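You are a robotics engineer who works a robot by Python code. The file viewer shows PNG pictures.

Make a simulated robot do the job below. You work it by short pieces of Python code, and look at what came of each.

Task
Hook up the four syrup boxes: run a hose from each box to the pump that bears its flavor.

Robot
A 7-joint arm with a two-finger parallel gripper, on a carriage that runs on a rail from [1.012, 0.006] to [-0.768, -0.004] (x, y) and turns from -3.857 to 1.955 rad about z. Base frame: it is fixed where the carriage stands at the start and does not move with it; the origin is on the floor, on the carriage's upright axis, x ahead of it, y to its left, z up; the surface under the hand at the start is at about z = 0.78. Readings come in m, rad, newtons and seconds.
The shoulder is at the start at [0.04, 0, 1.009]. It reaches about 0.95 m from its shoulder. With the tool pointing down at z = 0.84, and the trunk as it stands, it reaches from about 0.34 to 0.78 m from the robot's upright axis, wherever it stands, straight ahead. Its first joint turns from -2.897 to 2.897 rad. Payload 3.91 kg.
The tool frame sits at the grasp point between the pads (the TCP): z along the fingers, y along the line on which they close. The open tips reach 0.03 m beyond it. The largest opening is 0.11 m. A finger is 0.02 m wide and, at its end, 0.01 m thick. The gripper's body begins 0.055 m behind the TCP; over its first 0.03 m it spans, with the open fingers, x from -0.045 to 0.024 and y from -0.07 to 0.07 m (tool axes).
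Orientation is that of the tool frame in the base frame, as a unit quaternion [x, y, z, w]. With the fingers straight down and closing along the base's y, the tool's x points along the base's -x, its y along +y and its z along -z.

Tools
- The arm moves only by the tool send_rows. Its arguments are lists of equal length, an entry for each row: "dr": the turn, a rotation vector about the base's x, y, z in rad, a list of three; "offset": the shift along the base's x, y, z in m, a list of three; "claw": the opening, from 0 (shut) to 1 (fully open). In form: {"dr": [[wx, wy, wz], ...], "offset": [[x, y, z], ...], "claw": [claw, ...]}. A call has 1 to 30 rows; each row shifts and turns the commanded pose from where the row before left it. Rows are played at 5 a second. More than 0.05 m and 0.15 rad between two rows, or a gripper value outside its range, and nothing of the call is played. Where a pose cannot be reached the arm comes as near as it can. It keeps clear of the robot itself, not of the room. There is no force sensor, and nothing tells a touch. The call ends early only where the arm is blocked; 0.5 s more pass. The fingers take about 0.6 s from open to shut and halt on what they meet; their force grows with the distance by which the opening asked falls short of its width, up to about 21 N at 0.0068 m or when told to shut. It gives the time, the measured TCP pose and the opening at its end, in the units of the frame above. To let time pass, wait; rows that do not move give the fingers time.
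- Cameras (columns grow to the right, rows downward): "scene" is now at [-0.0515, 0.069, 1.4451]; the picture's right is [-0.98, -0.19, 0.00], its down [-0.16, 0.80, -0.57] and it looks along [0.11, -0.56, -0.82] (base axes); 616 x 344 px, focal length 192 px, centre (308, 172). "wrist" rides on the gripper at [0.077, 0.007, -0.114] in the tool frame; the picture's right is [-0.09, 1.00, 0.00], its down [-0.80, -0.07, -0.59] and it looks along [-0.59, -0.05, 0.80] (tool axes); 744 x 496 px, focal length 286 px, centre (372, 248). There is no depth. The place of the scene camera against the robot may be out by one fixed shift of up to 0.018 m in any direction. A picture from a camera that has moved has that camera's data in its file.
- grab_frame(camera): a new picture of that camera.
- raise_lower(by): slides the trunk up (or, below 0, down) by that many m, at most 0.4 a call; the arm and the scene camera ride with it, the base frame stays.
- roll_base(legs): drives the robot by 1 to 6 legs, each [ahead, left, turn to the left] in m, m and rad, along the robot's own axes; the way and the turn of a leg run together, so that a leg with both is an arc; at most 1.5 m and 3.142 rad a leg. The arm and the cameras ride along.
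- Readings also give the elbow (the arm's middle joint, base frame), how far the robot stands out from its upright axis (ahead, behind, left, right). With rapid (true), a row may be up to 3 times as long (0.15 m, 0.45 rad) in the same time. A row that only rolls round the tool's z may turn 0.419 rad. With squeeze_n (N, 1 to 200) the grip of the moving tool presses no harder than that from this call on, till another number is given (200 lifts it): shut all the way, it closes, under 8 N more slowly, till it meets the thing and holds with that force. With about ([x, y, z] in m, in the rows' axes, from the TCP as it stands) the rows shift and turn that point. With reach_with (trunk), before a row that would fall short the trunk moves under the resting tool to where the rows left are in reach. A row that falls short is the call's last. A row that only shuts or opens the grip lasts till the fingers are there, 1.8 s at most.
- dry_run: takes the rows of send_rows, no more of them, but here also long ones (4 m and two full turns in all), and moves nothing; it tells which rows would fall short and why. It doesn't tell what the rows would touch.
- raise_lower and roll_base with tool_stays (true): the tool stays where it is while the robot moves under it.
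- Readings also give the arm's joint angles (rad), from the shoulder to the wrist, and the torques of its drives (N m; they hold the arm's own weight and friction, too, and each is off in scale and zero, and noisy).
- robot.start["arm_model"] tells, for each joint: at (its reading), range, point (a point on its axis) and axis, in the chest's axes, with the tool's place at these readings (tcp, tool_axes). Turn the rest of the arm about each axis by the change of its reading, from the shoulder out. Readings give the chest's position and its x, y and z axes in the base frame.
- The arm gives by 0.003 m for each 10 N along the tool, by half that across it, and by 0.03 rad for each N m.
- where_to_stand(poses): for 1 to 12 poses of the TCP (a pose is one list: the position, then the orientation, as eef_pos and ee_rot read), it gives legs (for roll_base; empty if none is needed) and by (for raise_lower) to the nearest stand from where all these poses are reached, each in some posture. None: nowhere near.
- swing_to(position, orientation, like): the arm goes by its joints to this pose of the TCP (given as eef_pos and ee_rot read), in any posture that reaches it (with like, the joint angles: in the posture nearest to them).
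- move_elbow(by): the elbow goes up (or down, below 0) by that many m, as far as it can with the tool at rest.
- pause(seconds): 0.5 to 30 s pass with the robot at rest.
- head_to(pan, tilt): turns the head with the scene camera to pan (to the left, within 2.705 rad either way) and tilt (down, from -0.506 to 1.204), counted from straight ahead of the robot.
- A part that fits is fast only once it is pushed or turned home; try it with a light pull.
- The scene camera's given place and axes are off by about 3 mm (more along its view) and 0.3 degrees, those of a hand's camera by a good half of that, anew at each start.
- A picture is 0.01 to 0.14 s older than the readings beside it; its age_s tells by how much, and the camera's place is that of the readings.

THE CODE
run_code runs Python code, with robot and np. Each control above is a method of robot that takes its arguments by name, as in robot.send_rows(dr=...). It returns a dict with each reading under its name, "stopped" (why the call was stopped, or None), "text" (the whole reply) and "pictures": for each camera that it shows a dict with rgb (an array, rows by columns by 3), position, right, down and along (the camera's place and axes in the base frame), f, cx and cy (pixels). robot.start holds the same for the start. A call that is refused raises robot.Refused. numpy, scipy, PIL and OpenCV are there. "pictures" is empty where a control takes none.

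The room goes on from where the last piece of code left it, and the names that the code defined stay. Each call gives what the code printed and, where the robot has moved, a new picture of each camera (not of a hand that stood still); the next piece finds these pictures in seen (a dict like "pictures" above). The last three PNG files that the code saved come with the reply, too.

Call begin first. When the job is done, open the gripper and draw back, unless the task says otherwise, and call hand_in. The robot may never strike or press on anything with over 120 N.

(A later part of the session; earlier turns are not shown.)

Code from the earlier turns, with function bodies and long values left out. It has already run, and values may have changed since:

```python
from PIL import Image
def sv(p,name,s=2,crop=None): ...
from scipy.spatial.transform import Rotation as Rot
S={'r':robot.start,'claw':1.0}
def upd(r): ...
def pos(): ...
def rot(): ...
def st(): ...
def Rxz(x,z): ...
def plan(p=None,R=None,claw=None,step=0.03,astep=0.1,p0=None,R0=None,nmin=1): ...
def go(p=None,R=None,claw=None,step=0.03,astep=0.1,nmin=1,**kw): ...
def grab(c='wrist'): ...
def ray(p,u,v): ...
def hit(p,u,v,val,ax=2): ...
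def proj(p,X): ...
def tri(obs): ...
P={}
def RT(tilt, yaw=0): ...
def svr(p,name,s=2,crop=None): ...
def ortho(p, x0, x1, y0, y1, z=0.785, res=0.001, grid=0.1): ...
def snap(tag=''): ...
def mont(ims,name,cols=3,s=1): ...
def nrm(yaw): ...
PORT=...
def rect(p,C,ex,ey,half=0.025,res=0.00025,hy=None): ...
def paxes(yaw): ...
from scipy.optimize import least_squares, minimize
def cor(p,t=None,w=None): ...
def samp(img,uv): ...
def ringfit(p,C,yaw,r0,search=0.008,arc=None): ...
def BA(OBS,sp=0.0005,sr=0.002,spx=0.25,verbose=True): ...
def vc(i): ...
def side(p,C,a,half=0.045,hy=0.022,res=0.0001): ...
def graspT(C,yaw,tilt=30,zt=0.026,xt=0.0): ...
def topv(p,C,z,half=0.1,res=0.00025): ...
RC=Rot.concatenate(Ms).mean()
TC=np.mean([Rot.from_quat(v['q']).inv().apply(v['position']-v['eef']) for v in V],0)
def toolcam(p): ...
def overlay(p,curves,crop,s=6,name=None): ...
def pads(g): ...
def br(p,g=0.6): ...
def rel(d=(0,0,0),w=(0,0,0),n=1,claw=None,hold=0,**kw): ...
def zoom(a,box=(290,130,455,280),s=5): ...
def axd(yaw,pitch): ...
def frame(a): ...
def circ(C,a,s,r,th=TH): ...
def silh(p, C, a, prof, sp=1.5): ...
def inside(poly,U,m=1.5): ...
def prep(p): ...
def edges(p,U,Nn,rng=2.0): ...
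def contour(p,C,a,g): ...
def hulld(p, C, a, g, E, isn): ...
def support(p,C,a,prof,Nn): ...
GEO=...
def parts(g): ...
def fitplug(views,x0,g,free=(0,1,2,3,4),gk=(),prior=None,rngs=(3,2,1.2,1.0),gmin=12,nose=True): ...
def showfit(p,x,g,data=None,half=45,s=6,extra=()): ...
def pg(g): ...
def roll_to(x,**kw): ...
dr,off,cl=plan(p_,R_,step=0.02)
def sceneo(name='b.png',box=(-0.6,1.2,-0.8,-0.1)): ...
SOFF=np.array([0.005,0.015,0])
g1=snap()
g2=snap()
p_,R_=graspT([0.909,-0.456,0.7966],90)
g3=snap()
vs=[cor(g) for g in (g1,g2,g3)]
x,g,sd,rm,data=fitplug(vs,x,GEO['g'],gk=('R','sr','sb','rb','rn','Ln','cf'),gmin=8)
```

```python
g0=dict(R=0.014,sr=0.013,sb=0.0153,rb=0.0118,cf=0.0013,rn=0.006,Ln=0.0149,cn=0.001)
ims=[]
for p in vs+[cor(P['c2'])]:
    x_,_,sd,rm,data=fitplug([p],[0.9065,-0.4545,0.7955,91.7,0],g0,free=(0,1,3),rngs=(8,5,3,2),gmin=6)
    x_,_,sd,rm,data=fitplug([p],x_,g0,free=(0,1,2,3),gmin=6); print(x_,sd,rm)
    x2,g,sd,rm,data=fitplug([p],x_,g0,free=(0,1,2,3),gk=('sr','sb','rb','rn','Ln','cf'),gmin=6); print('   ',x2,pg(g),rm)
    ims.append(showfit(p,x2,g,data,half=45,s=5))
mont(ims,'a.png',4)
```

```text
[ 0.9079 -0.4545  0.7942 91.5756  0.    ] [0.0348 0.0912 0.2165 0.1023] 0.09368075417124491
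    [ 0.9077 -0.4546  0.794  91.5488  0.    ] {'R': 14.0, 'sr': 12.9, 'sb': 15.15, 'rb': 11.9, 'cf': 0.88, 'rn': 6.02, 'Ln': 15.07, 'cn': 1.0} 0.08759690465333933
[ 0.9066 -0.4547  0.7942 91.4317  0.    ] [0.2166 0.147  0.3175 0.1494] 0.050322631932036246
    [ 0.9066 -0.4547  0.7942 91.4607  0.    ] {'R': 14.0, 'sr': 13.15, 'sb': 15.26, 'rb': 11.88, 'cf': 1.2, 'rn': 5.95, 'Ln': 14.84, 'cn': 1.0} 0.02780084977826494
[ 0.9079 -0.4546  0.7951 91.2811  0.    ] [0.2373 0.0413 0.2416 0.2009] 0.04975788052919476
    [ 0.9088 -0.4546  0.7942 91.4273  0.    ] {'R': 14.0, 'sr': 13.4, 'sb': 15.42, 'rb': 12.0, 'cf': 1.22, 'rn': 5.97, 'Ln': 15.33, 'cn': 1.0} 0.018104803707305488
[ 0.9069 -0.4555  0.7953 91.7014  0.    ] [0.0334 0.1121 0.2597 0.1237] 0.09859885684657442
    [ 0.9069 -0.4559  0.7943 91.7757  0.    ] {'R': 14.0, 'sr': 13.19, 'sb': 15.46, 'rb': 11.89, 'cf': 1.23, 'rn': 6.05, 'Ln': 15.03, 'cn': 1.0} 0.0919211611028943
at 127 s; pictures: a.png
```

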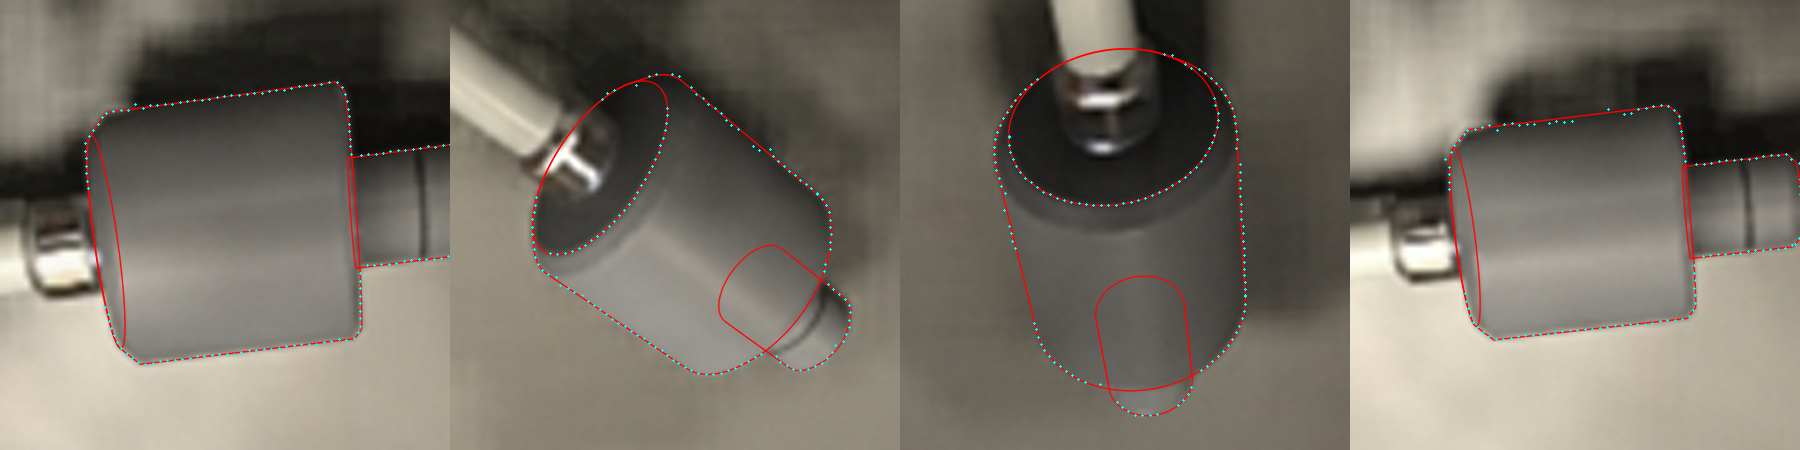

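```python
GEO['g']=dict(R=0.014,sr=0.01315,sb=0.0153,rb=0.0119,cf=0.00115,rn=0.006,Ln=0.015,cn=0.001)
va=[vc(i) for i in (0,1,2,5)]
x_,_,sd,rm,data=fitplug(va,[0.9705,-0.6015,0.7966,90,0],GEO['g'],free=(0,1,2,3),rngs=(5,3,2,1.2),gmin=6); print(x_,sd,rm)
x2,g,sd,rm,data=fitplug(va,x_,GEO['g'],gk=('R',),gmin=6); print(x2,pg(g),sd,rm)
for p in va:
    x3,_,sd,rm,_=fitplug([p],x2,GEO['g'],free=(0,1,2,3),gmin=6); print(x3,rm)
mont([showfit(p,x2,g,data,half=45,s=5) for p in va],'a.png',4)
for p in (g1,g2,g3):
    for k in('bCO','bLE'):
        c=cor(p); uv=proj(c,PORT[k][0])
        if 10<uv[0]<734 and 10<uv[1]<285:
            f=ringfit(c,PORT[k][0],PORT[k][1],0.00687,0.005); print(p['id'],k,(f['c']-PORT[k][0])*1e3,f['r'],f['q'])
```

```text
[ 0.9701 -0.6029  0.7957 89.0899  0.    ] [0.0727 0.07   0.0563 0.0935] 0.09742747798610796
[ 0.9701 -0.6029  0.7957 89.0782 -0.0488] {'R': 14.02, 'sr': 13.15, 'sb': 15.3, 'rb': 11.9, 'cf': 1.15, 'rn': 6.0, 'Ln': 15.0, 'cn': 1.0} [0.0731 0.0705 0.0595 0.0943 0.0805 0.0218] 0.09453043762553605
[ 0.9702 -0.6039  0.7949 89.8144 -0.0488] 0.09061790810923925
[ 0.97   -0.6026  0.7959 88.5457 -0.0488] 0.08285590712491625
[ 0.9703 -0.6031  0.7956 89.1598 -0.0488] 0.06673740479397328
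[ 0.9685 -0.6023  0.7966 88.8261 -0.0488] 0.07555058959135469
27 bLE [-0.5778 -0.0303  0.2136] 0.006807402331261505 1.0
28 bCO [-0.1564 -0.0164  0.7183] 0.0068093538932722485 1.0
at 127 s; pictures: a.png
```

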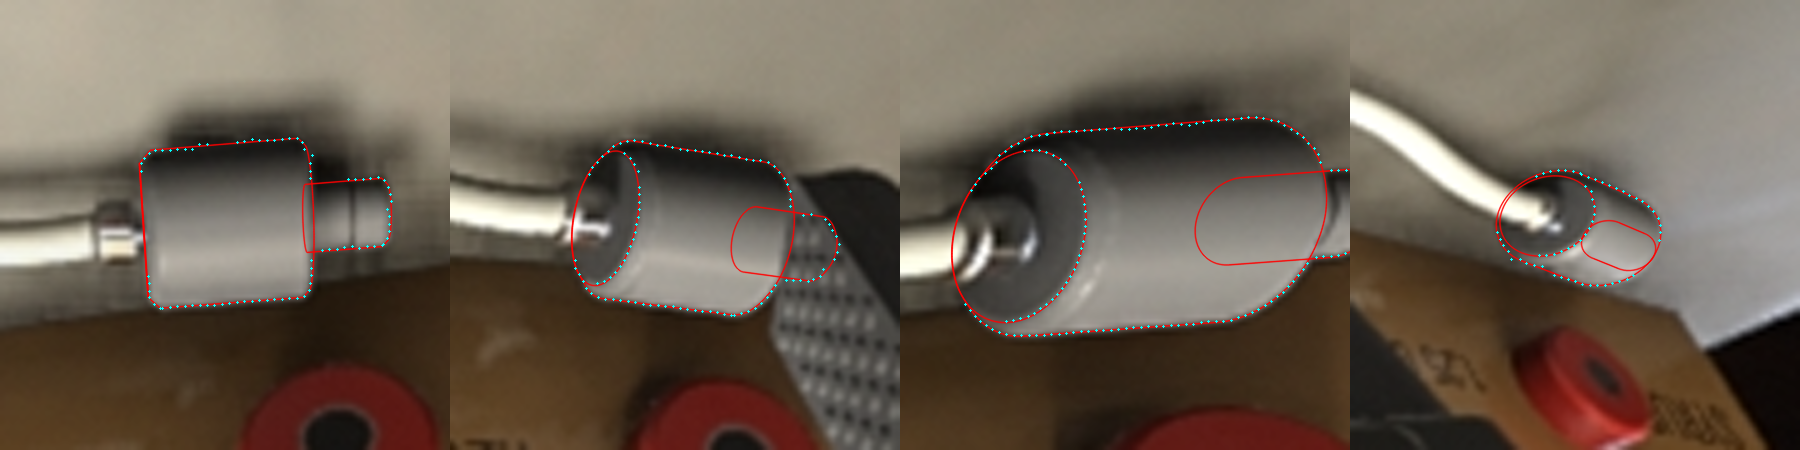

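```python
TZ=0.7818
ims=[]
for k,i in (('bCO',0),('bLE',2),('bCH',10),('bRB',12)):
    C=PORT[k][0]; ims.append(ortho(vc(i),C[0]-0.12,C[0]+0.12,C[1]-0.06,C[1]+0.03,TZ,0.0003,0.02)[:300,:800])
mont(ims,'a.png',2)
```

```text
at 127 s; pictures: a.png
```

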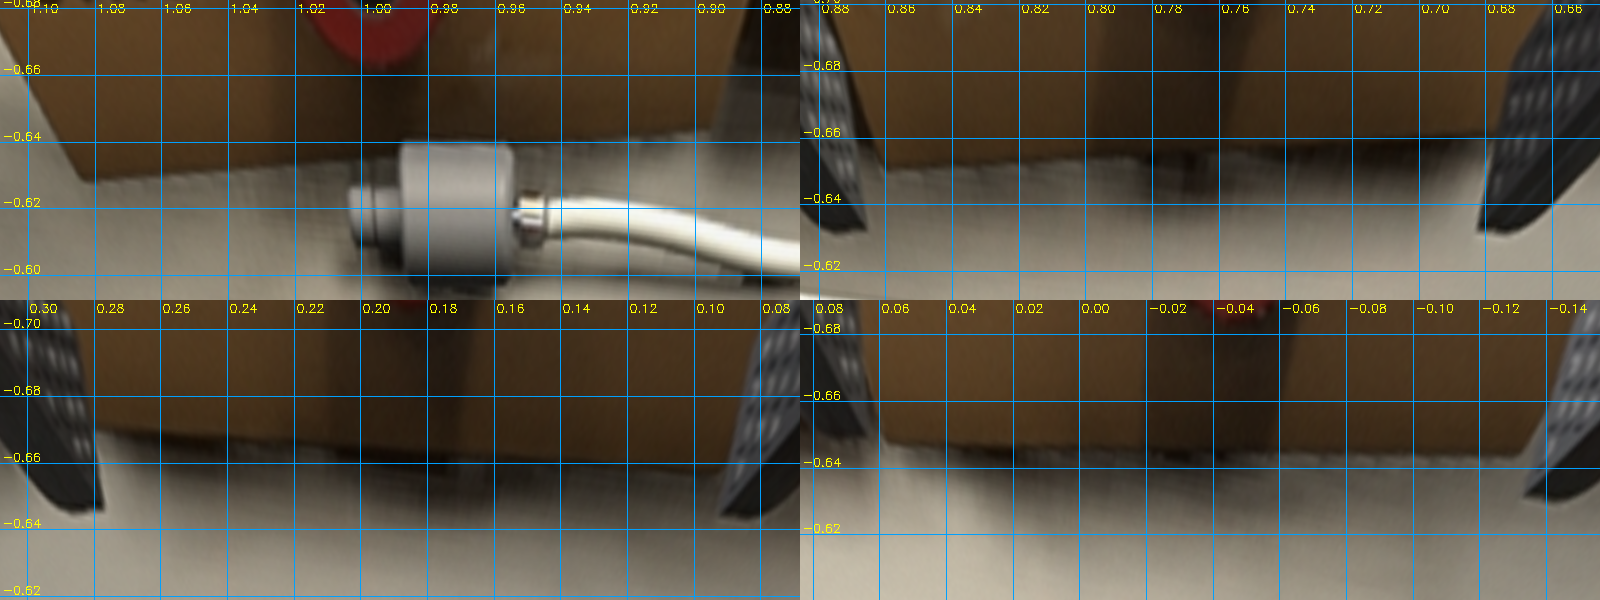

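```python
for k,yw in dict(bCO=4.6,bLE=3.8,bCH=-3.75,bRB=-1.25,pCH=0.2,pCO=0.2,pRB=0.2,pLE=0.2).items(): PORT[k][1]=yw
upd(robot.move_elbow(by=0.1)); st()
def toolpose(p):
    # tool pose implied by the picture's camera pose
    Rt=Rot.from_matrix(np.c_[p['right'],p['down'],p['along']])*RC.inv(); return p['position']-Rt.apply(TC),Rt
def yp(a): return np.degrees(np.arctan2(a[0],-a[1])),np.degrees(np.arcsin(a[2]))
def to_tool(p,x):
    t_,Rt=toolpose(p); return Rt.inv().apply(x[:3]-t_),Rt.inv().apply(axd(x[3],x[4]))
def from_tool(p,H):
    t_,Rt=toolpose(p); return np.r_[t_+Rt.apply(H[0]),yp(Rt.apply(H[1]))]
def hs(H):
    a=H[1]; return 'C(mm) %s tilt %.2f side %.2f tip %s'%((H[0]*1e3).round(2),np.degrees(np.arctan2(a[2],-a[0])),np.degrees(np.arcsin(a[1])),((H[0]+0.03*a)*1e3).round(2))
def inhand(p,H,kind,rngs=(3,2,1.2,1),gmin=6):
    c=cor(p); x,_,sd,rm,data=fitplug([c],from_tool(p,H),GEO[kind],rngs=rngs,gmin=gmin)
    return to_tool(p,x),rm,showfit(c,x,GEO[kind],data,half=45,s=6)
xB=np.array([0.9078,-0.4546,0.7955,91.5,0])
p_,R_=graspT(xB[:3]-0.002*axd(xB[3],0),xB[3],zt=0.022); go(p_,R_,step=0.012); h1=snap()
H0=to_tool(h1,xB); print('pred',hs(H0)); H1,rm,i1=inhand(h1,H0,'g',rngs=(6,4,2,1.2,1)); print(hs(H1),rm)
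rel(claw=0,hold=3); h2=snap(); st(); H2,rm,i2=inhand(h2,H1,'g',rngs=(5,3,2,1.2,1)); print(hs(H2),rm)
rel([0,0,0.036],n=3); h3=snap(); H3,rm,i3=inhand(h3,H2,'g'); print(hs(H3),rm)
mont([i1,i2,i3],'a.png',3)
```

```text
t 128.8 pos [0.8964, -0.4558, 0.8679] q [-0.001, 0.965, -0.001, 0.261] gap 0.0455 stop None
 J [-0.068, 0.646, 0.579, 1.925, 0.312, 0.398, -1.337] T [0.37, -18.51, 4.14, -5.14, 0.25, -0.08, -0.07] base [0.5476, 0.0007, -1.564] chest [0.5474, 0.0029, 1.0095] elbow [0.586, -0.2869, 1.2945]
pred C(mm) [-1.97 -1.25 23.98] tilt 29.87 side 0.51 tip [-27.98  -0.98  38.92]
C(mm) [-1.63 -0.18 24.21] tilt 29.98 side 0.41 tip [-27.62   0.04  39.2 ] 0.07171120516097924
t 131.3 pos [0.8944, -0.4542, 0.8162] q [-0.011, 0.966, 0.001, 0.257] gap 0.0265 stop None
 J [-0.077, 0.764, 0.569, 1.923, 0.271, 0.311, -1.377] T [0.09, -20.22, 4.58, -4.52, 0.32, -0.13, -0.1] base [0.5476, 0.0007, -1.564] chest [0.5475, 0.003, 1.0095] elbow [0.591, -0.3193, 1.2622]
C(mm) [-1.54 -0.06 23.9 ] tilt 30.32 side 0.35 tip [-27.44   0.12  39.05] 0.05523522975946245
C(mm) [-1.55  0.02 23.88] tilt 30.31 side 0.09 tip [-27.45   0.06  39.02] 0.06585156725087102
at 132 s; pictures: scene, wrist, a.png
```

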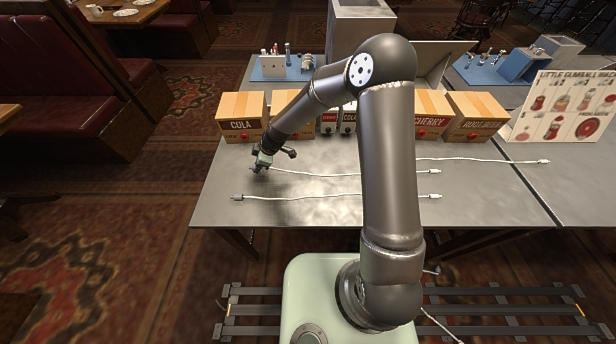

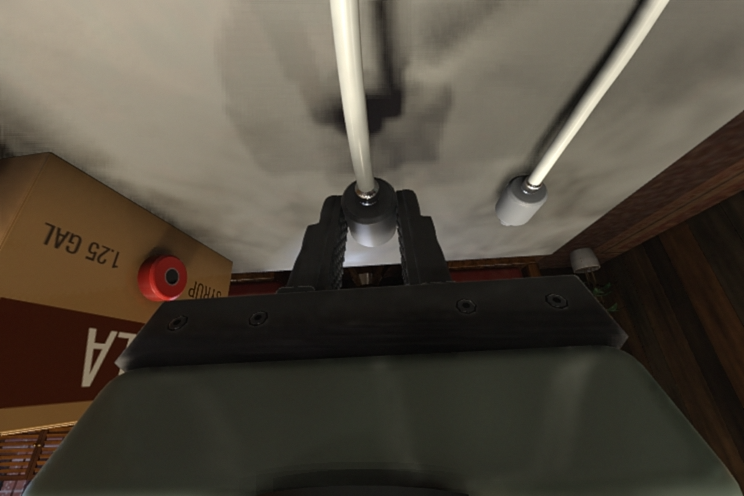

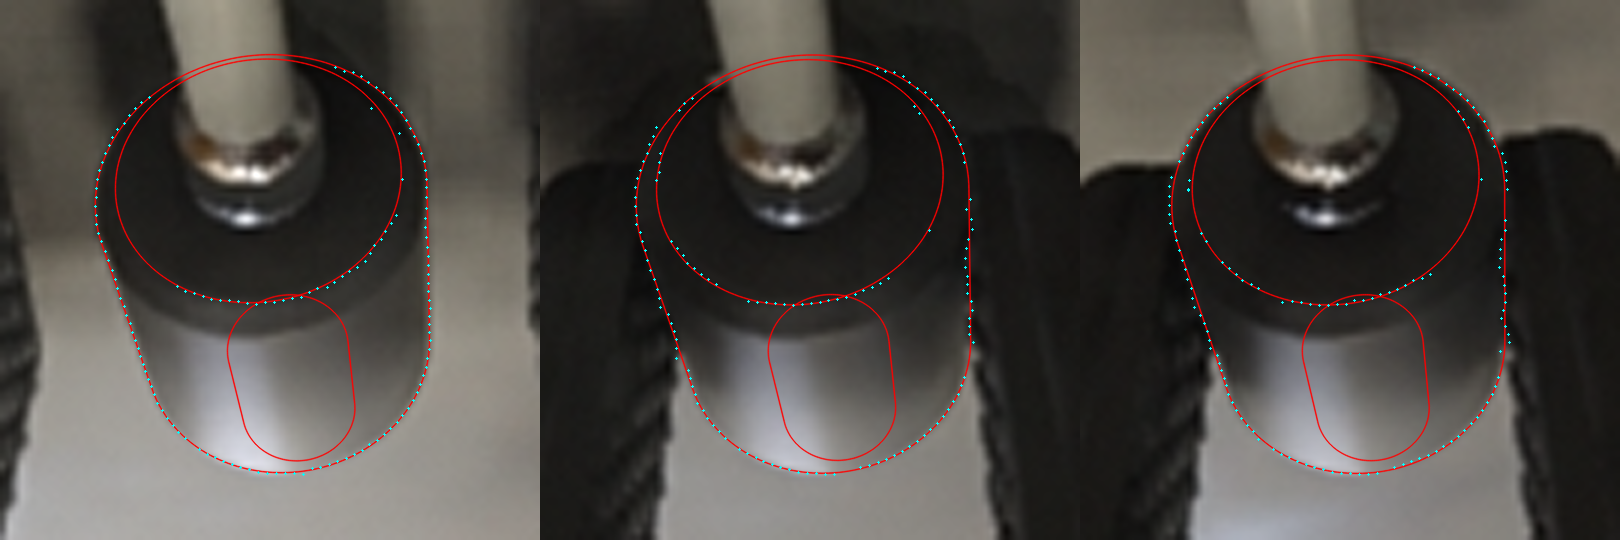

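```python
def pose_for(H,tip,yaw,pitch=0):
    # tool pose that puts plug tip at 'tip' with axis (yaw,pitch), closing line level
    a=axd(yaw,pitch); e1,e2=frame(a); Bw=np.c_[a,-e1,np.cross(a,-e1)]
    at=H[1]; yt=np.array([0,1.,0]); yt=yt-at*(yt@at); yt/=np.linalg.norm(yt); Bt=np.c_[at,yt,np.cross(at,yt)]
    R_=Rot.from_matrix(Bw@Bt.T); return np.array(tip)-R_.apply(H[0]+0.03*at),R_
H=H3; k='bCO'; C,yw=PORT[k]
p_,R_=pose_for(H,[0.975,-0.55,0.835],50); print(R_.as_matrix()); go(p_,R_,step=0.015,astep=0.07); sceneo('a.png')
p_,R_=pose_for(H,C-0.025*nrm(yw),yw); go(p_,R_,step=0.015,astep=0.07); st(); sceneo('b.png')
h=snap(); H,rm,i1=inhand(h,H,'g'); print(hs(H),rm)
Image.fromarray(zoom(h,(300,140,445,290),6)).save('c.png')
```

```text
[[-0.6605  0.6439  0.3861]
 [ 0.5559  0.7651 -0.325 ]
 [-0.5046 -0.     -0.8633]]
t 138.0 pos [0.982, -0.555, 0.8497] q [0.655, 0.709, -0.175, 0.193] gap 0.0265 stop None
 J [-1.304, 1.002, -0.833, 1.496, 0.644, 0.504, 0.314] T [0.26, -24.05, -6.28, -5.17, 0.02, -0.66, -0.12] base [0.5476, 0.0007, -1.564] chest [0.5484, 0.0033, 1.0096] elbow [0.8645, -0.1517, 1.1947]
C(mm) [-1.29  0.07 23.33] tilt 29.75 side 0.66 tip [-27.34   0.41  38.22] 0.09518936769185449
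at 138 s; pictures: scene, wrist, a.png, b.png, c.png
```

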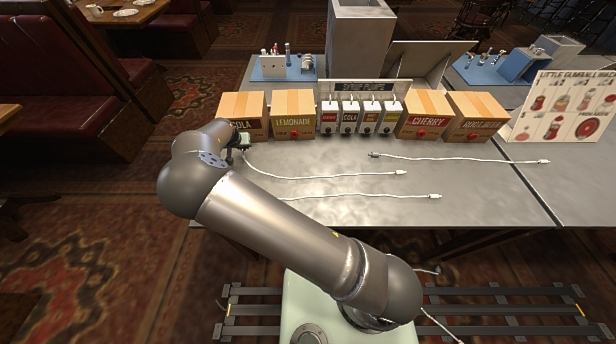

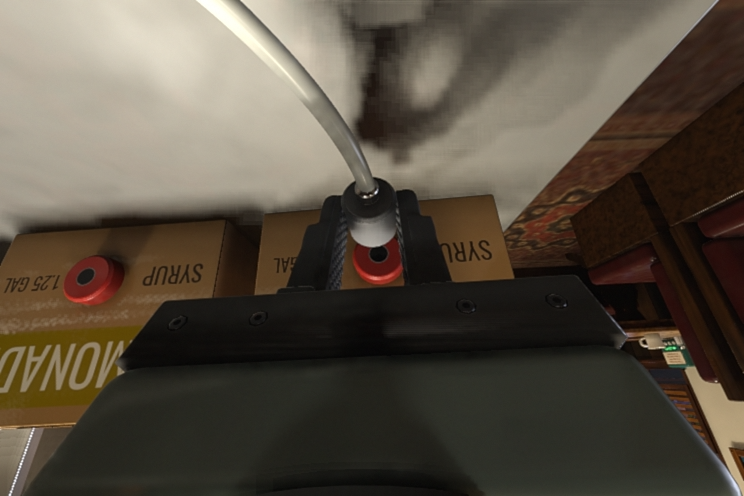

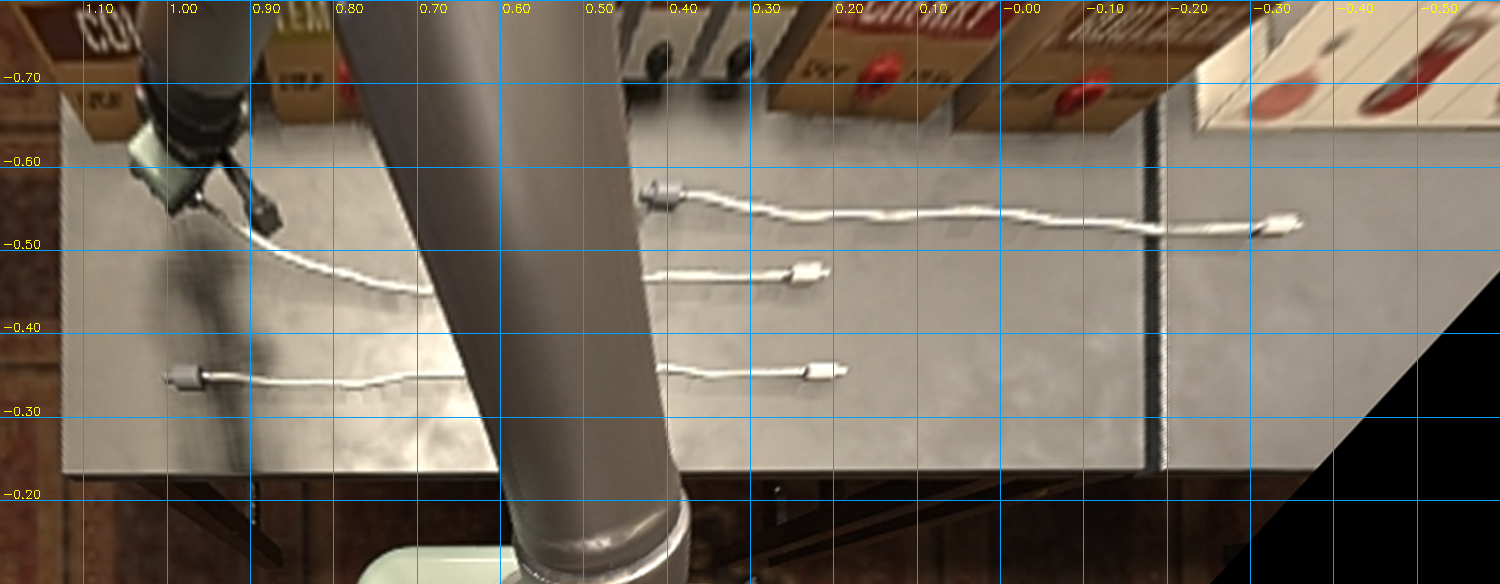

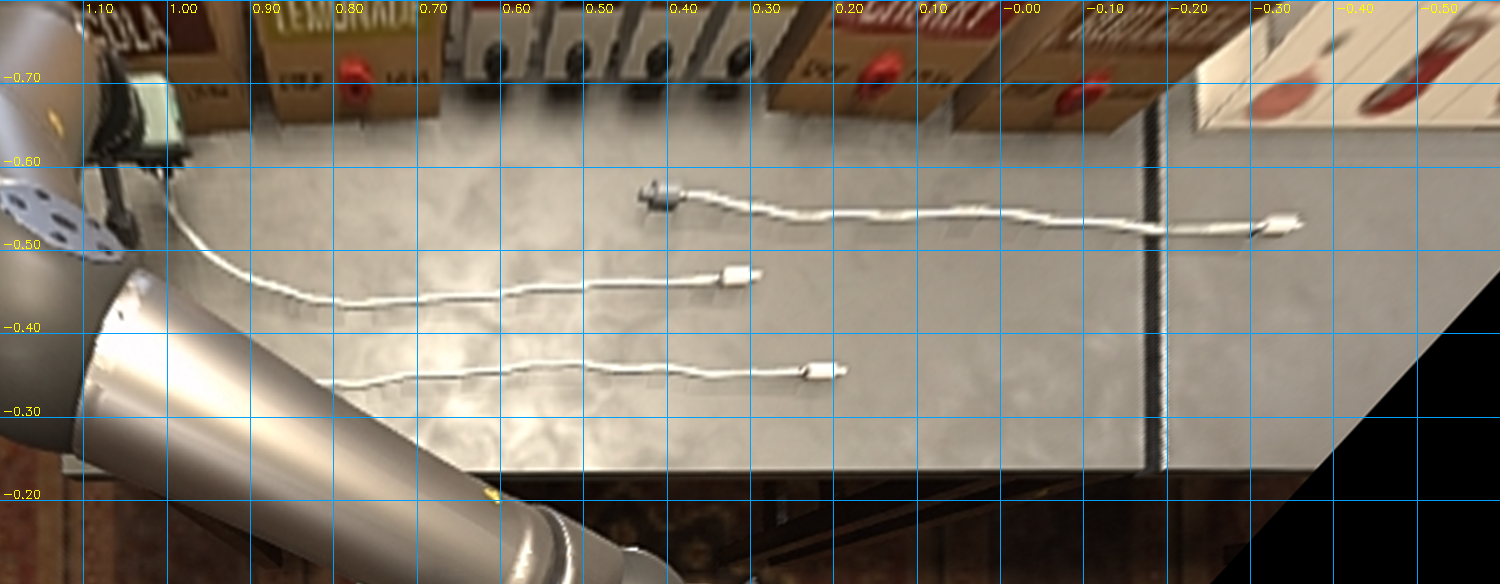

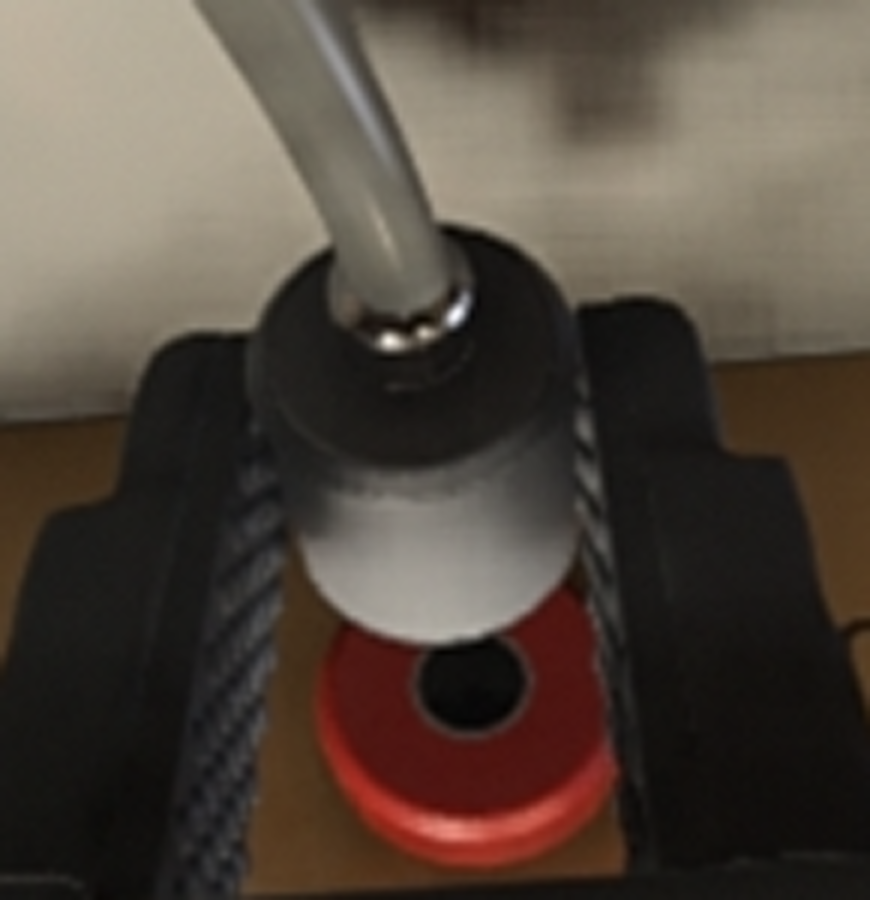

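```python
RR={'b':0.00687,'p':0.00476}
def ringfit(p,C,yaw,r0,search=0.008,arc=None):
    ex,ey,n=paxes(yaw); g=prep(p)[1]
    th=np.linspace(0,2*np.pi,48,endpoint=False) if arc is None else np.radians(np.linspace(arc[0],arc[1],36))
    D=np.cos(th)[:,None]*ex-np.sin(th)[:,None]*ey
    def resp(x):
        c=C+x[0]*ex+x[1]*ey; r=x[2]
        f=lambda rr: samp(g,proj(p,c+rr*D))
        a=f(r); return a-f(r-0.0012),a-f(r+0.0012)
    def sc(x):
        a,b=resp(x); return -np.mean(np.tanh(a/20)+np.tanh(b/20))
    def sc0(x):
        a,b=resp(x); return -np.mean(np.tanh(np.minimum(a,b)/10))
    gs=np.arange(-search,search+1e-9,0.0005)
    best=min(((sc0([a,b,r0]),a,b) for a in gs for b in gs))
    z0=np.array([best[1],best[2],r0])*1e3
    o=minimize(lambda x:sc(x*1e-3),z0,method='Nelder-Mead',options={'initial_simplex':z0+np.r_[np.zeros((1,3)),0.3*np.eye(3)],'xatol':0.005})
    x=o.x*1e-3; a,b=resp(x); c=C+x[0]*ex+x[1]*ey
    return dict(c=c,r=x[2],uv=proj(p,c),q=np.mean(np.minimum(a,b)>1),rang=x[2]/np.linalg.norm(c-p['position']))
USED=set()
def locate(p,k,arc=(-30,210),verbose=True,d0=np.zeros(3),sp=0.0015):
    c=cor(p); obs=[]
    for kk,(C,yw) in PORT.items():
        if kk in USED: continue
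        d=C-c['position']; uv=proj(c,C)
        if d@c['along']>0 and 12<uv[0]<732 and 12<uv[1]<292 and np.linalg.norm(d)<0.42:
            f=ringfit(c,C+d0,yw,RR[kk[0]],0.004,arc if kk==k else None)
            ok=f['q']>0.88 and abs(f['r']/RR[kk[0]]-1)<0.05
            if verbose: print('  ring',kk,((f['c']-C)*1e3).round(2),'r %.2f q %.2f'%(f['r']*1e3,f['q']),ok)
            if ok: obs.append((kk,f))
    if k not in [o[0] for o in obs]: print('  target ring not found')
    Ck=PORT[k][0]
    def pt(z,kk): return c['position']+Rot.from_rotvec(z[3:]*1e-3).apply(PORT[kk][0]+z[:3]*1e-3-c['position'])
    def res(z):
        r=[(z[:3]*1e-3-d0)/sp,z[3:]/2.0]
        for kk,f in obs:
            X=pt(z,kk); r.append((proj(c,X)-f['uv'])/(0.1 if kk==k else 0.5)); r.append([(f['rang']*np.linalg.norm(X-c['position'])/RR[kk[0]]-1)/0.009])
        return np.concatenate(r)
    o=least_squares(res,np.zeros(6),loss='soft_l1',f_scale=2)
    return pt(o.x,k),obs
def err(p,H,k,X):
    x=from_tool(p,H); a=axd(x[3],x[4]); tip=x[:3]+0.03*a; ex,ey,n=paxes(PORT[k][1]); d=X-tip
    print('  port-tip: along %.2f side %.2f up %.2f mm; yaw err %.2f pitch %.2f'%(d@n*1e3,d@ex*1e3,d[2]*1e3,PORT[k][1]-x[3],x[4])); return d,x
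X,obs=locate(h,k); print((X-C)*1e3); d,x=err(h,H,k,X); d,x=err(h,H3,k,X)
Image.fromarray(i1).save('a.png')
```

```text
ring bCO [0.32 0.03 0.4 ] r 6.95 q 1.00 True
  ring bLE [0.23 0.02 0.51] r 6.94 q 1.00 True
[0.3113 0.2995 0.5105]
  port-tip: along 25.15 side -0.54 up 1.03 mm; yaw err -0.67 pitch 0.47
  port-tip: along 24.65 side -0.88 up 1.67 mm; yaw err -0.10 pitch -0.09
at 138 s; pictures: a.png
```

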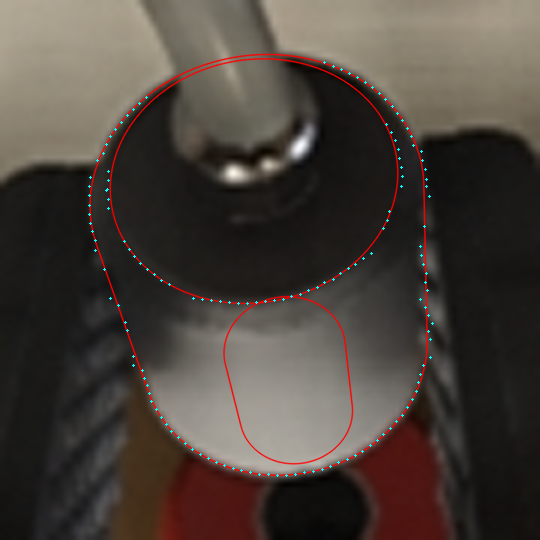

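```python
def Hmean(Hs):
    a=np.mean([h_[1] for h_ in Hs],0); return np.mean([h_[0] for h_ in Hs],0),a/np.linalg.norm(a)
COL={'b':(0.0183,0.015),'p':(0.0135,0.018)}
def colcurves(k,X):
    n=nrm(PORT[k][1]); Rc,Lc=COL[k[0]]
    return [circ(X,n,0,RR[k[0]]),circ(X,n,0.002,Rc)]
def view(p,H,k,X,kind,half=60,s=6):
    return showfit(cor(p),from_tool(p,H),GEO[kind],None,half=half,s=s,extra=colcurves(k,X))
ex,ey,n=paxes(yw); Hm=Hmean([H,H3]); d,x=err(h,Hm,k,X)
rel(d-0.013*n,n=3); st(); h=snap(); H,rm,i1=inhand(h,H,'g'); print(hs(H),rm)
X,obs=locate(h,k,arc=(10,170)); print((X-C)*1e3); d,x=err(h,H,k,X); d,x=err(h,Hm,k,X)
Image.fromarray(view(h,H,k,X,'g',s=8)).save('a.png')
```

```text
port-tip: along 24.90 side -0.71 up 1.35 mm; yaw err -0.38 pitch 0.19
t 139.0 pos [0.985, -0.5676, 0.8518] q [0.654, 0.71, -0.175, 0.194] gap 0.0265 stop None
 J [-1.278, 1.016, -0.829, 1.45, 0.639, 0.525, 0.314] T [0.01, -24.6, -6.44, -5.05, 0.13, -0.65, -0.13] base [0.5476, 0.0007, -1.564] chest [0.5485, 0.0034, 1.0096] elbow [0.8621, -0.1594, 1.19]
C(mm) [-1.24  0.07 23.24] tilt 29.71 side 0.51 tip [-27.29   0.34  38.11] 0.09271356863482386
  ring bCO [-1.95 -0.16  0.48] r 6.82 q 1.00 True
  ring bLE [-1.9  -0.13  0.61] r 6.91 q 1.00 True
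[-1.9427 -0.3294  0.4064]
  port-tip: along 13.59 side 1.42 up -0.42 mm; yaw err -0.59 pitch 0.49
  port-tip: along 13.25 side 1.32 up -0.03 mm; yaw err -0.45 pitch 0.18
at 139 s; pictures: scene, wrist, a.png
```

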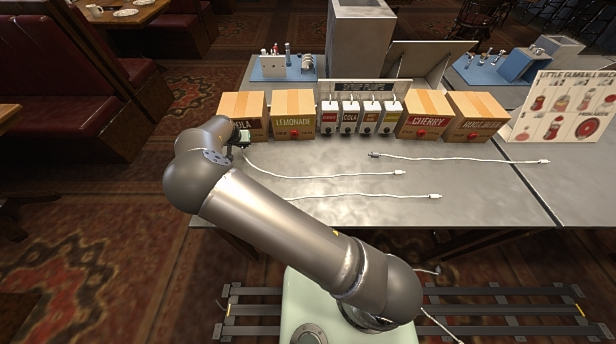

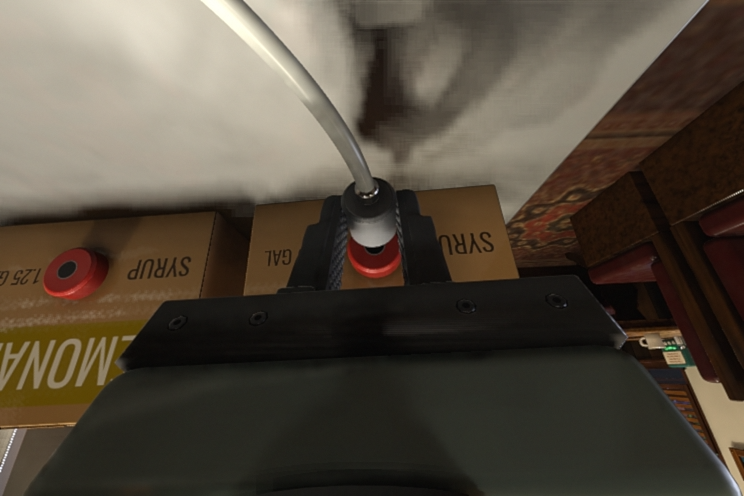

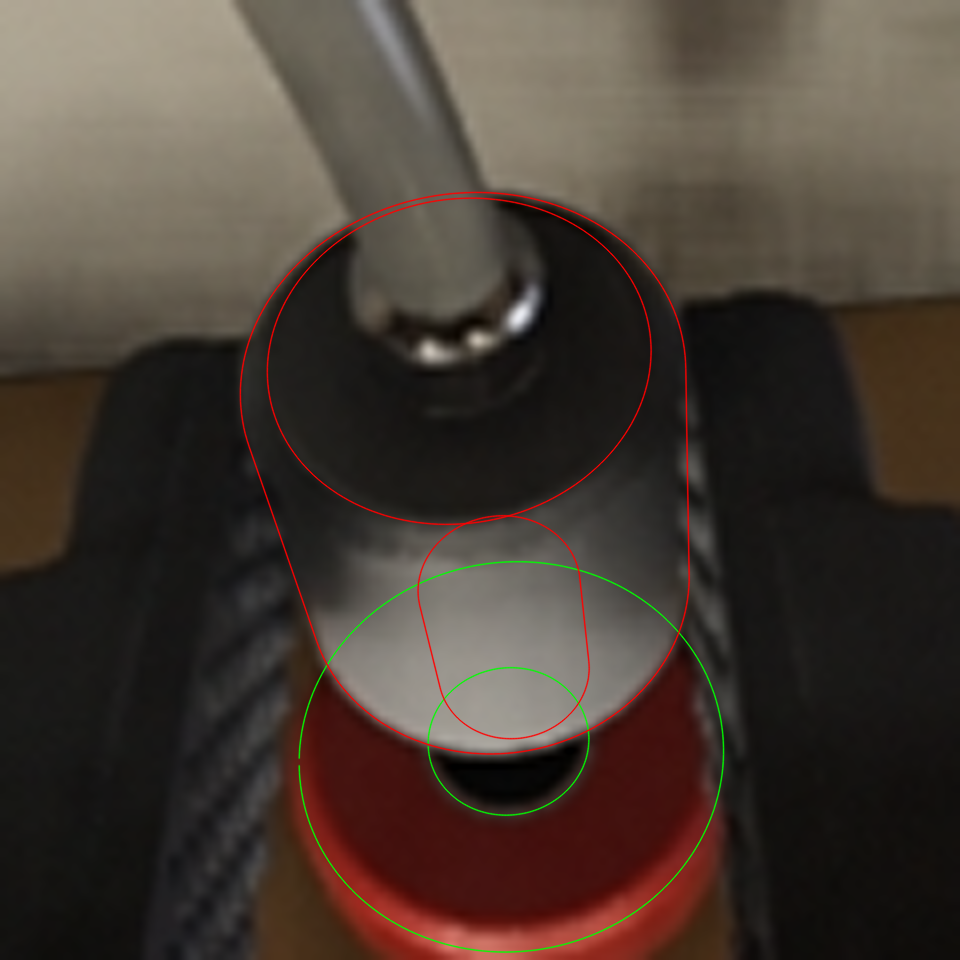

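```python
def meas(k,H,kind,arc=(10,170),verbose=False):
    h=snap(k); H2,rm,i1=inhand(h,H,kind); X,obs=locate(h,k,arc=arc,verbose=verbose); print(hs(H2),'rm %.2f'%rm,'X off',((X-PORT[k][0])*1e3).round(2),[o[0] for o in obs],'eef',S['r']['eef_pos'])
    d,x=err(h,H2,k,X); return h,H2,X,d
upd(robot.pause(seconds=0.5)); h,H,X,d=meas(k,H,'g')
for i in range(2):
    dd=d-(d@n)*n+np.array([0,0,0.0002]); print('cmd',dd*1e3); rel(dd,n=1,hold=1); h,H,X,d=meas(k,H,'g')
```

```text
C(mm) [-1.25  0.07 23.26] tilt 29.68 side 0.49 tip [-27.31   0.32  38.11] rm 0.10 X off [-1.65 -0.46  0.29] ['bCO', 'bLE'] eef [0.985, -0.5674, 0.8517]
  port-tip: along 13.94 side 1.14 up -0.40 mm; yaw err -0.56 pitch 0.51
cmd [-1.1338 -0.0912 -0.2035]
C(mm) [-1.23  0.08 23.23] tilt 29.69 side 0.53 tip [-27.29   0.35  38.09] rm 0.09 X off [ 0.14 -1.2   0.84] ['bCO', 'bLE'] eef [0.9829, -0.5658, 0.8515]
  port-tip: along 13.99 side 0.07 up -0.20 mm; yaw err -0.65 pitch 0.51
cmd [-0.0674 -0.0054 -0.0039]
C(mm) [-1.27  0.08 23.27] tilt 29.72 side 0.48 tip [-27.32   0.33  38.14] rm 0.09 X off [ 0.16 -1.09  0.83] ['bCO', 'bLE'] eef [0.983, -0.5658, 0.8516]
  port-tip: along 13.72 side 0.07 up -0.29 mm; yaw err -0.58 pitch 0.48
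at 140 s; pictures: scene, wrist
```

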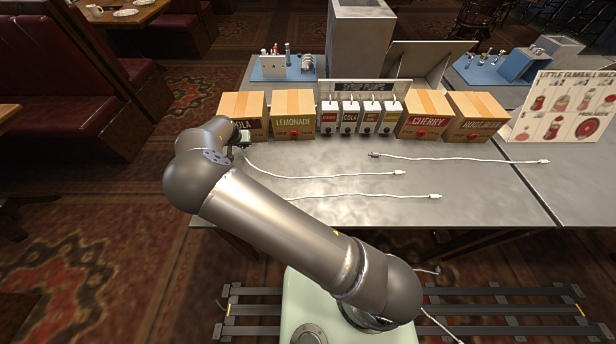

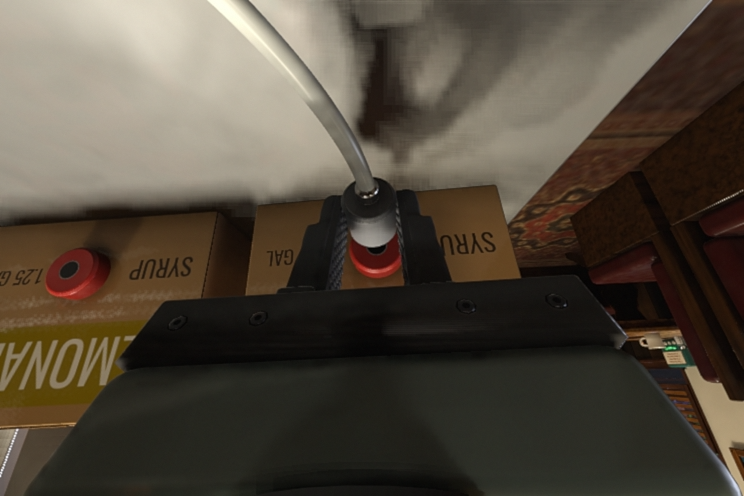

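```python
def collar(p,k,X0,par=None,arc=(50,130),rngs=(5,3,1.5,1)):
    # par None: calibrate (Rc, side, up) of the collar's far rim about X0 ; else track (side, along)
    c=cor(p); ex,ey,n=paxes(PORT[k][1]); th=np.radians(np.linspace(*arc,30)); D=np.cos(th)[:,None]*ex-np.sin(th)[:,None]*ey; Rc,Lc=COL[k[0]]
    def pts(z):
        if par is None: return X0+Lc*n+z[0]*1e-3*ex-z[1]*1e-3*ey+Rc*D
        return X0+(Lc+z[1]*1e-3)*n+(z[0]+par[0])*1e-3*ex-par[1]*1e-3*ey+Rc*D
    z=np.zeros(2)
    for rng in rngs:
        U=proj(c,pts(z)); T=np.gradient(U,axis=0); T/=np.linalg.norm(T,axis=1)[:,None]; Nn=np.c_[T[:,1],-T[:,0]]; Nn*=np.sign(Nn[:,1].mean())
        o,G=edges(c,U,Nn,rng); m=G>6; E=(U+o[:,None]*Nn)
        r=least_squares(lambda z_:(((proj(c,pts(z_))-E)*Nn).sum(1))[m]/0.2,z,loss='cauchy'); z=r.x
    q=np.median(np.abs(r.fun))*0.2
    if par is None: return z,q,pts(z)
    return X0+z[1]*1e-3*n+z[0]*1e-3*ex,q,pts(z)
par,q,cp=collar(h,k,X); print(par,q)
Xr=X.copy(); dr_=d.copy()
def push(step,k,H,kind,dprev,hold=1,nrows=None,lat=np.zeros(3)):
    n=nrm(PORT[k][1]); rel(step*n+lat,n=nrows or max(1,int(abs(step)/0.002+0.5)),hold=hold)
    h=snap(k); H2,rm,i1=inhand(h,H,kind); x=from_tool(h,H2); tip=x[:3]+0.03*axd(x[3],x[4])
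    best=None
    for X0 in (tip+dprev-step*n-lat,tip+dprev):
        X0=X0.copy(); X0[2]=tip[2]+dprev[2]-lat[2]
        X,q,cp=collar(h,k,X0,par)
        if best is None or q<best[1]: best=(X,q,cp)
    X,q,cp=best
    print('step %.1f'%(step*1e3),hs(H2),'rm %.2f q %.2f'%(rm,q),'eef',S['r']['eef_pos'],'T',S['r']['joint torques']); d,x=err(h,H2,k,X)
    im=showfit(cor(h),x,GEO[kind],None,half=70,s=4,extra=[cp])
    return h,H2,X,d,im
h,H,X,d,im1=push(0.010,k,H,'g',d)
Image.fromarray(im1).save('a.png')
```

```text
[-2.6248 -1.7139] 0.34224411381327813
step 10.0 C(mm) [-1.08  0.07 23.04] tilt 29.82 side 0.47 tip [-27.11   0.32  37.96] rm 0.10 q 0.12 eef [0.9835, -0.5776, 0.8503] T [-0.01, -24.81, -6.58, -4.85, 0.08, -0.66, -0.12]
  port-tip: along 11.10 side 2.26 up -0.29 mm; yaw err -0.51 pitch 0.39
at 142 s; pictures: scene, wrist, a.png
```

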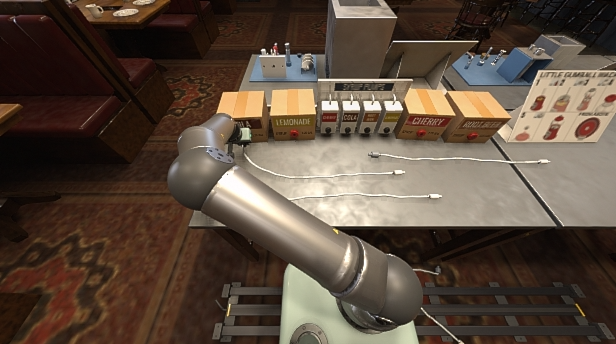

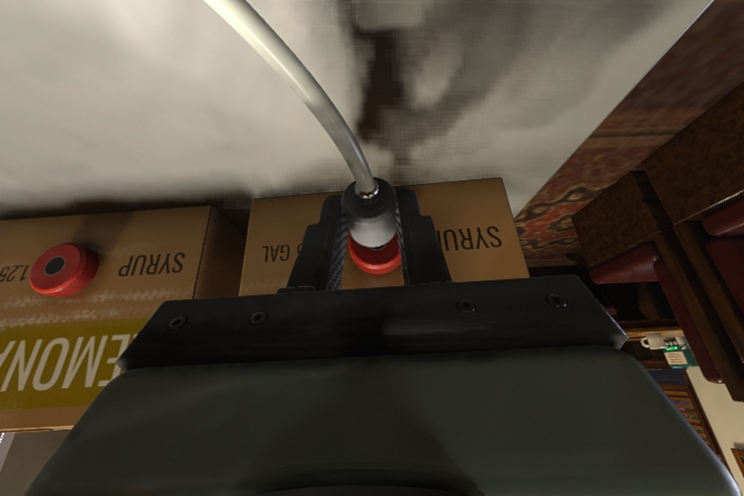

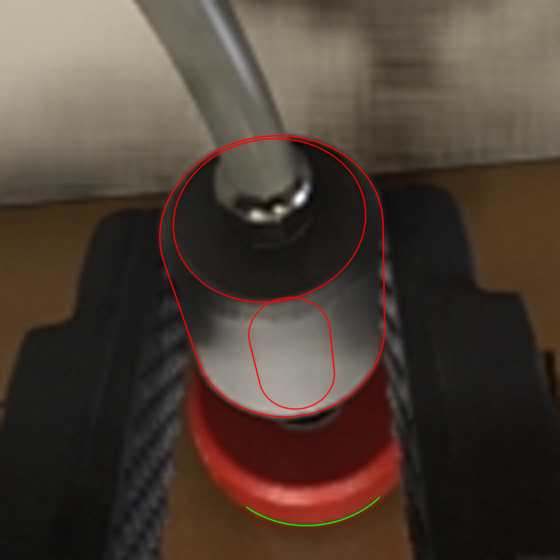

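```python
def fitcol(obs,z0,rngs=(4,2,1.2,1)):
    z=np.array(z0,float); ims=[]
    for rng in rngs:
        data=[]
        for p,k in obs:
            prof=[(0,z[0]-z[2]),(z[2],z[0]),(z[1],z[0])]; L,U,Nn,_=silh(p,PORT[k][0],nrm(PORT[k][1]),prof); o,G=edges(p,U,Nn,rng); m=G>8
            data.append((p,k,L[m],(U+o[:,None]*Nn)[m],Nn[m]))
        zs=z.copy()
        def res(zz):
            zz=zz*1e-3; r=[]
            for p,k,L,E,Nn in data:
                a=nrm(PORT[k][1]); B=np.array([a,*frame(a)]); s0=[0,zs[2],zs[1]]; L2=L.copy(); L2[:,0]=np.interp(L[:,0],s0,[0,zz[2],zz[1]])
                L2[:,1:]*=(np.interp(L[:,0],s0,[zz[0]-zz[2],zz[0],zz[0]])/np.linalg.norm(L[:,1:],axis=1))[:,None]
                r.append(((proj(p,PORT[k][0]+L2@B)-E)*Nn).sum(1)/0.25)
            return np.concatenate(r)
        o=least_squares(res,z*1e3,loss='cauchy'); z=o.x*1e-3
    for p,k in obs:
        c=proj(p,PORT[k][0]).astype(int); n_=nrm(PORT[k][1]); X_=PORT[k][0]
        ims.append(overlay(p,[circ(X_,n_,0,z[0]-z[2]),circ(X_,n_,z[1],z[0])],(c[0]-45,c[1]-40,c[0]+45,c[1]+50),5))
    return z,np.median(np.abs(o.fun))*0.25,ims
zb,q,ib=fitcol([(vc(2),'bLE'),(vc(10),'bCH'),(vc(8),'bCH'),(vc(12),'bRB')],[0.0183,0.015,0.0015]); print(zb,q)
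zp,q,ip=fitcol([(vc(6),'pCO'),(vc(8),'pLE'),(vc(8),'pCO'),(vc(7),'pCO')],[0.0135,0.015,0.0015]); print(zp,q)
mont(ib+ip,'a.png',4)
```

```text
[0.019  0.0125 0.0049] 0.19724731283501856
[0.0138 0.0124 0.0027] 0.09769243882393105
at 142 s; pictures: a.png
```

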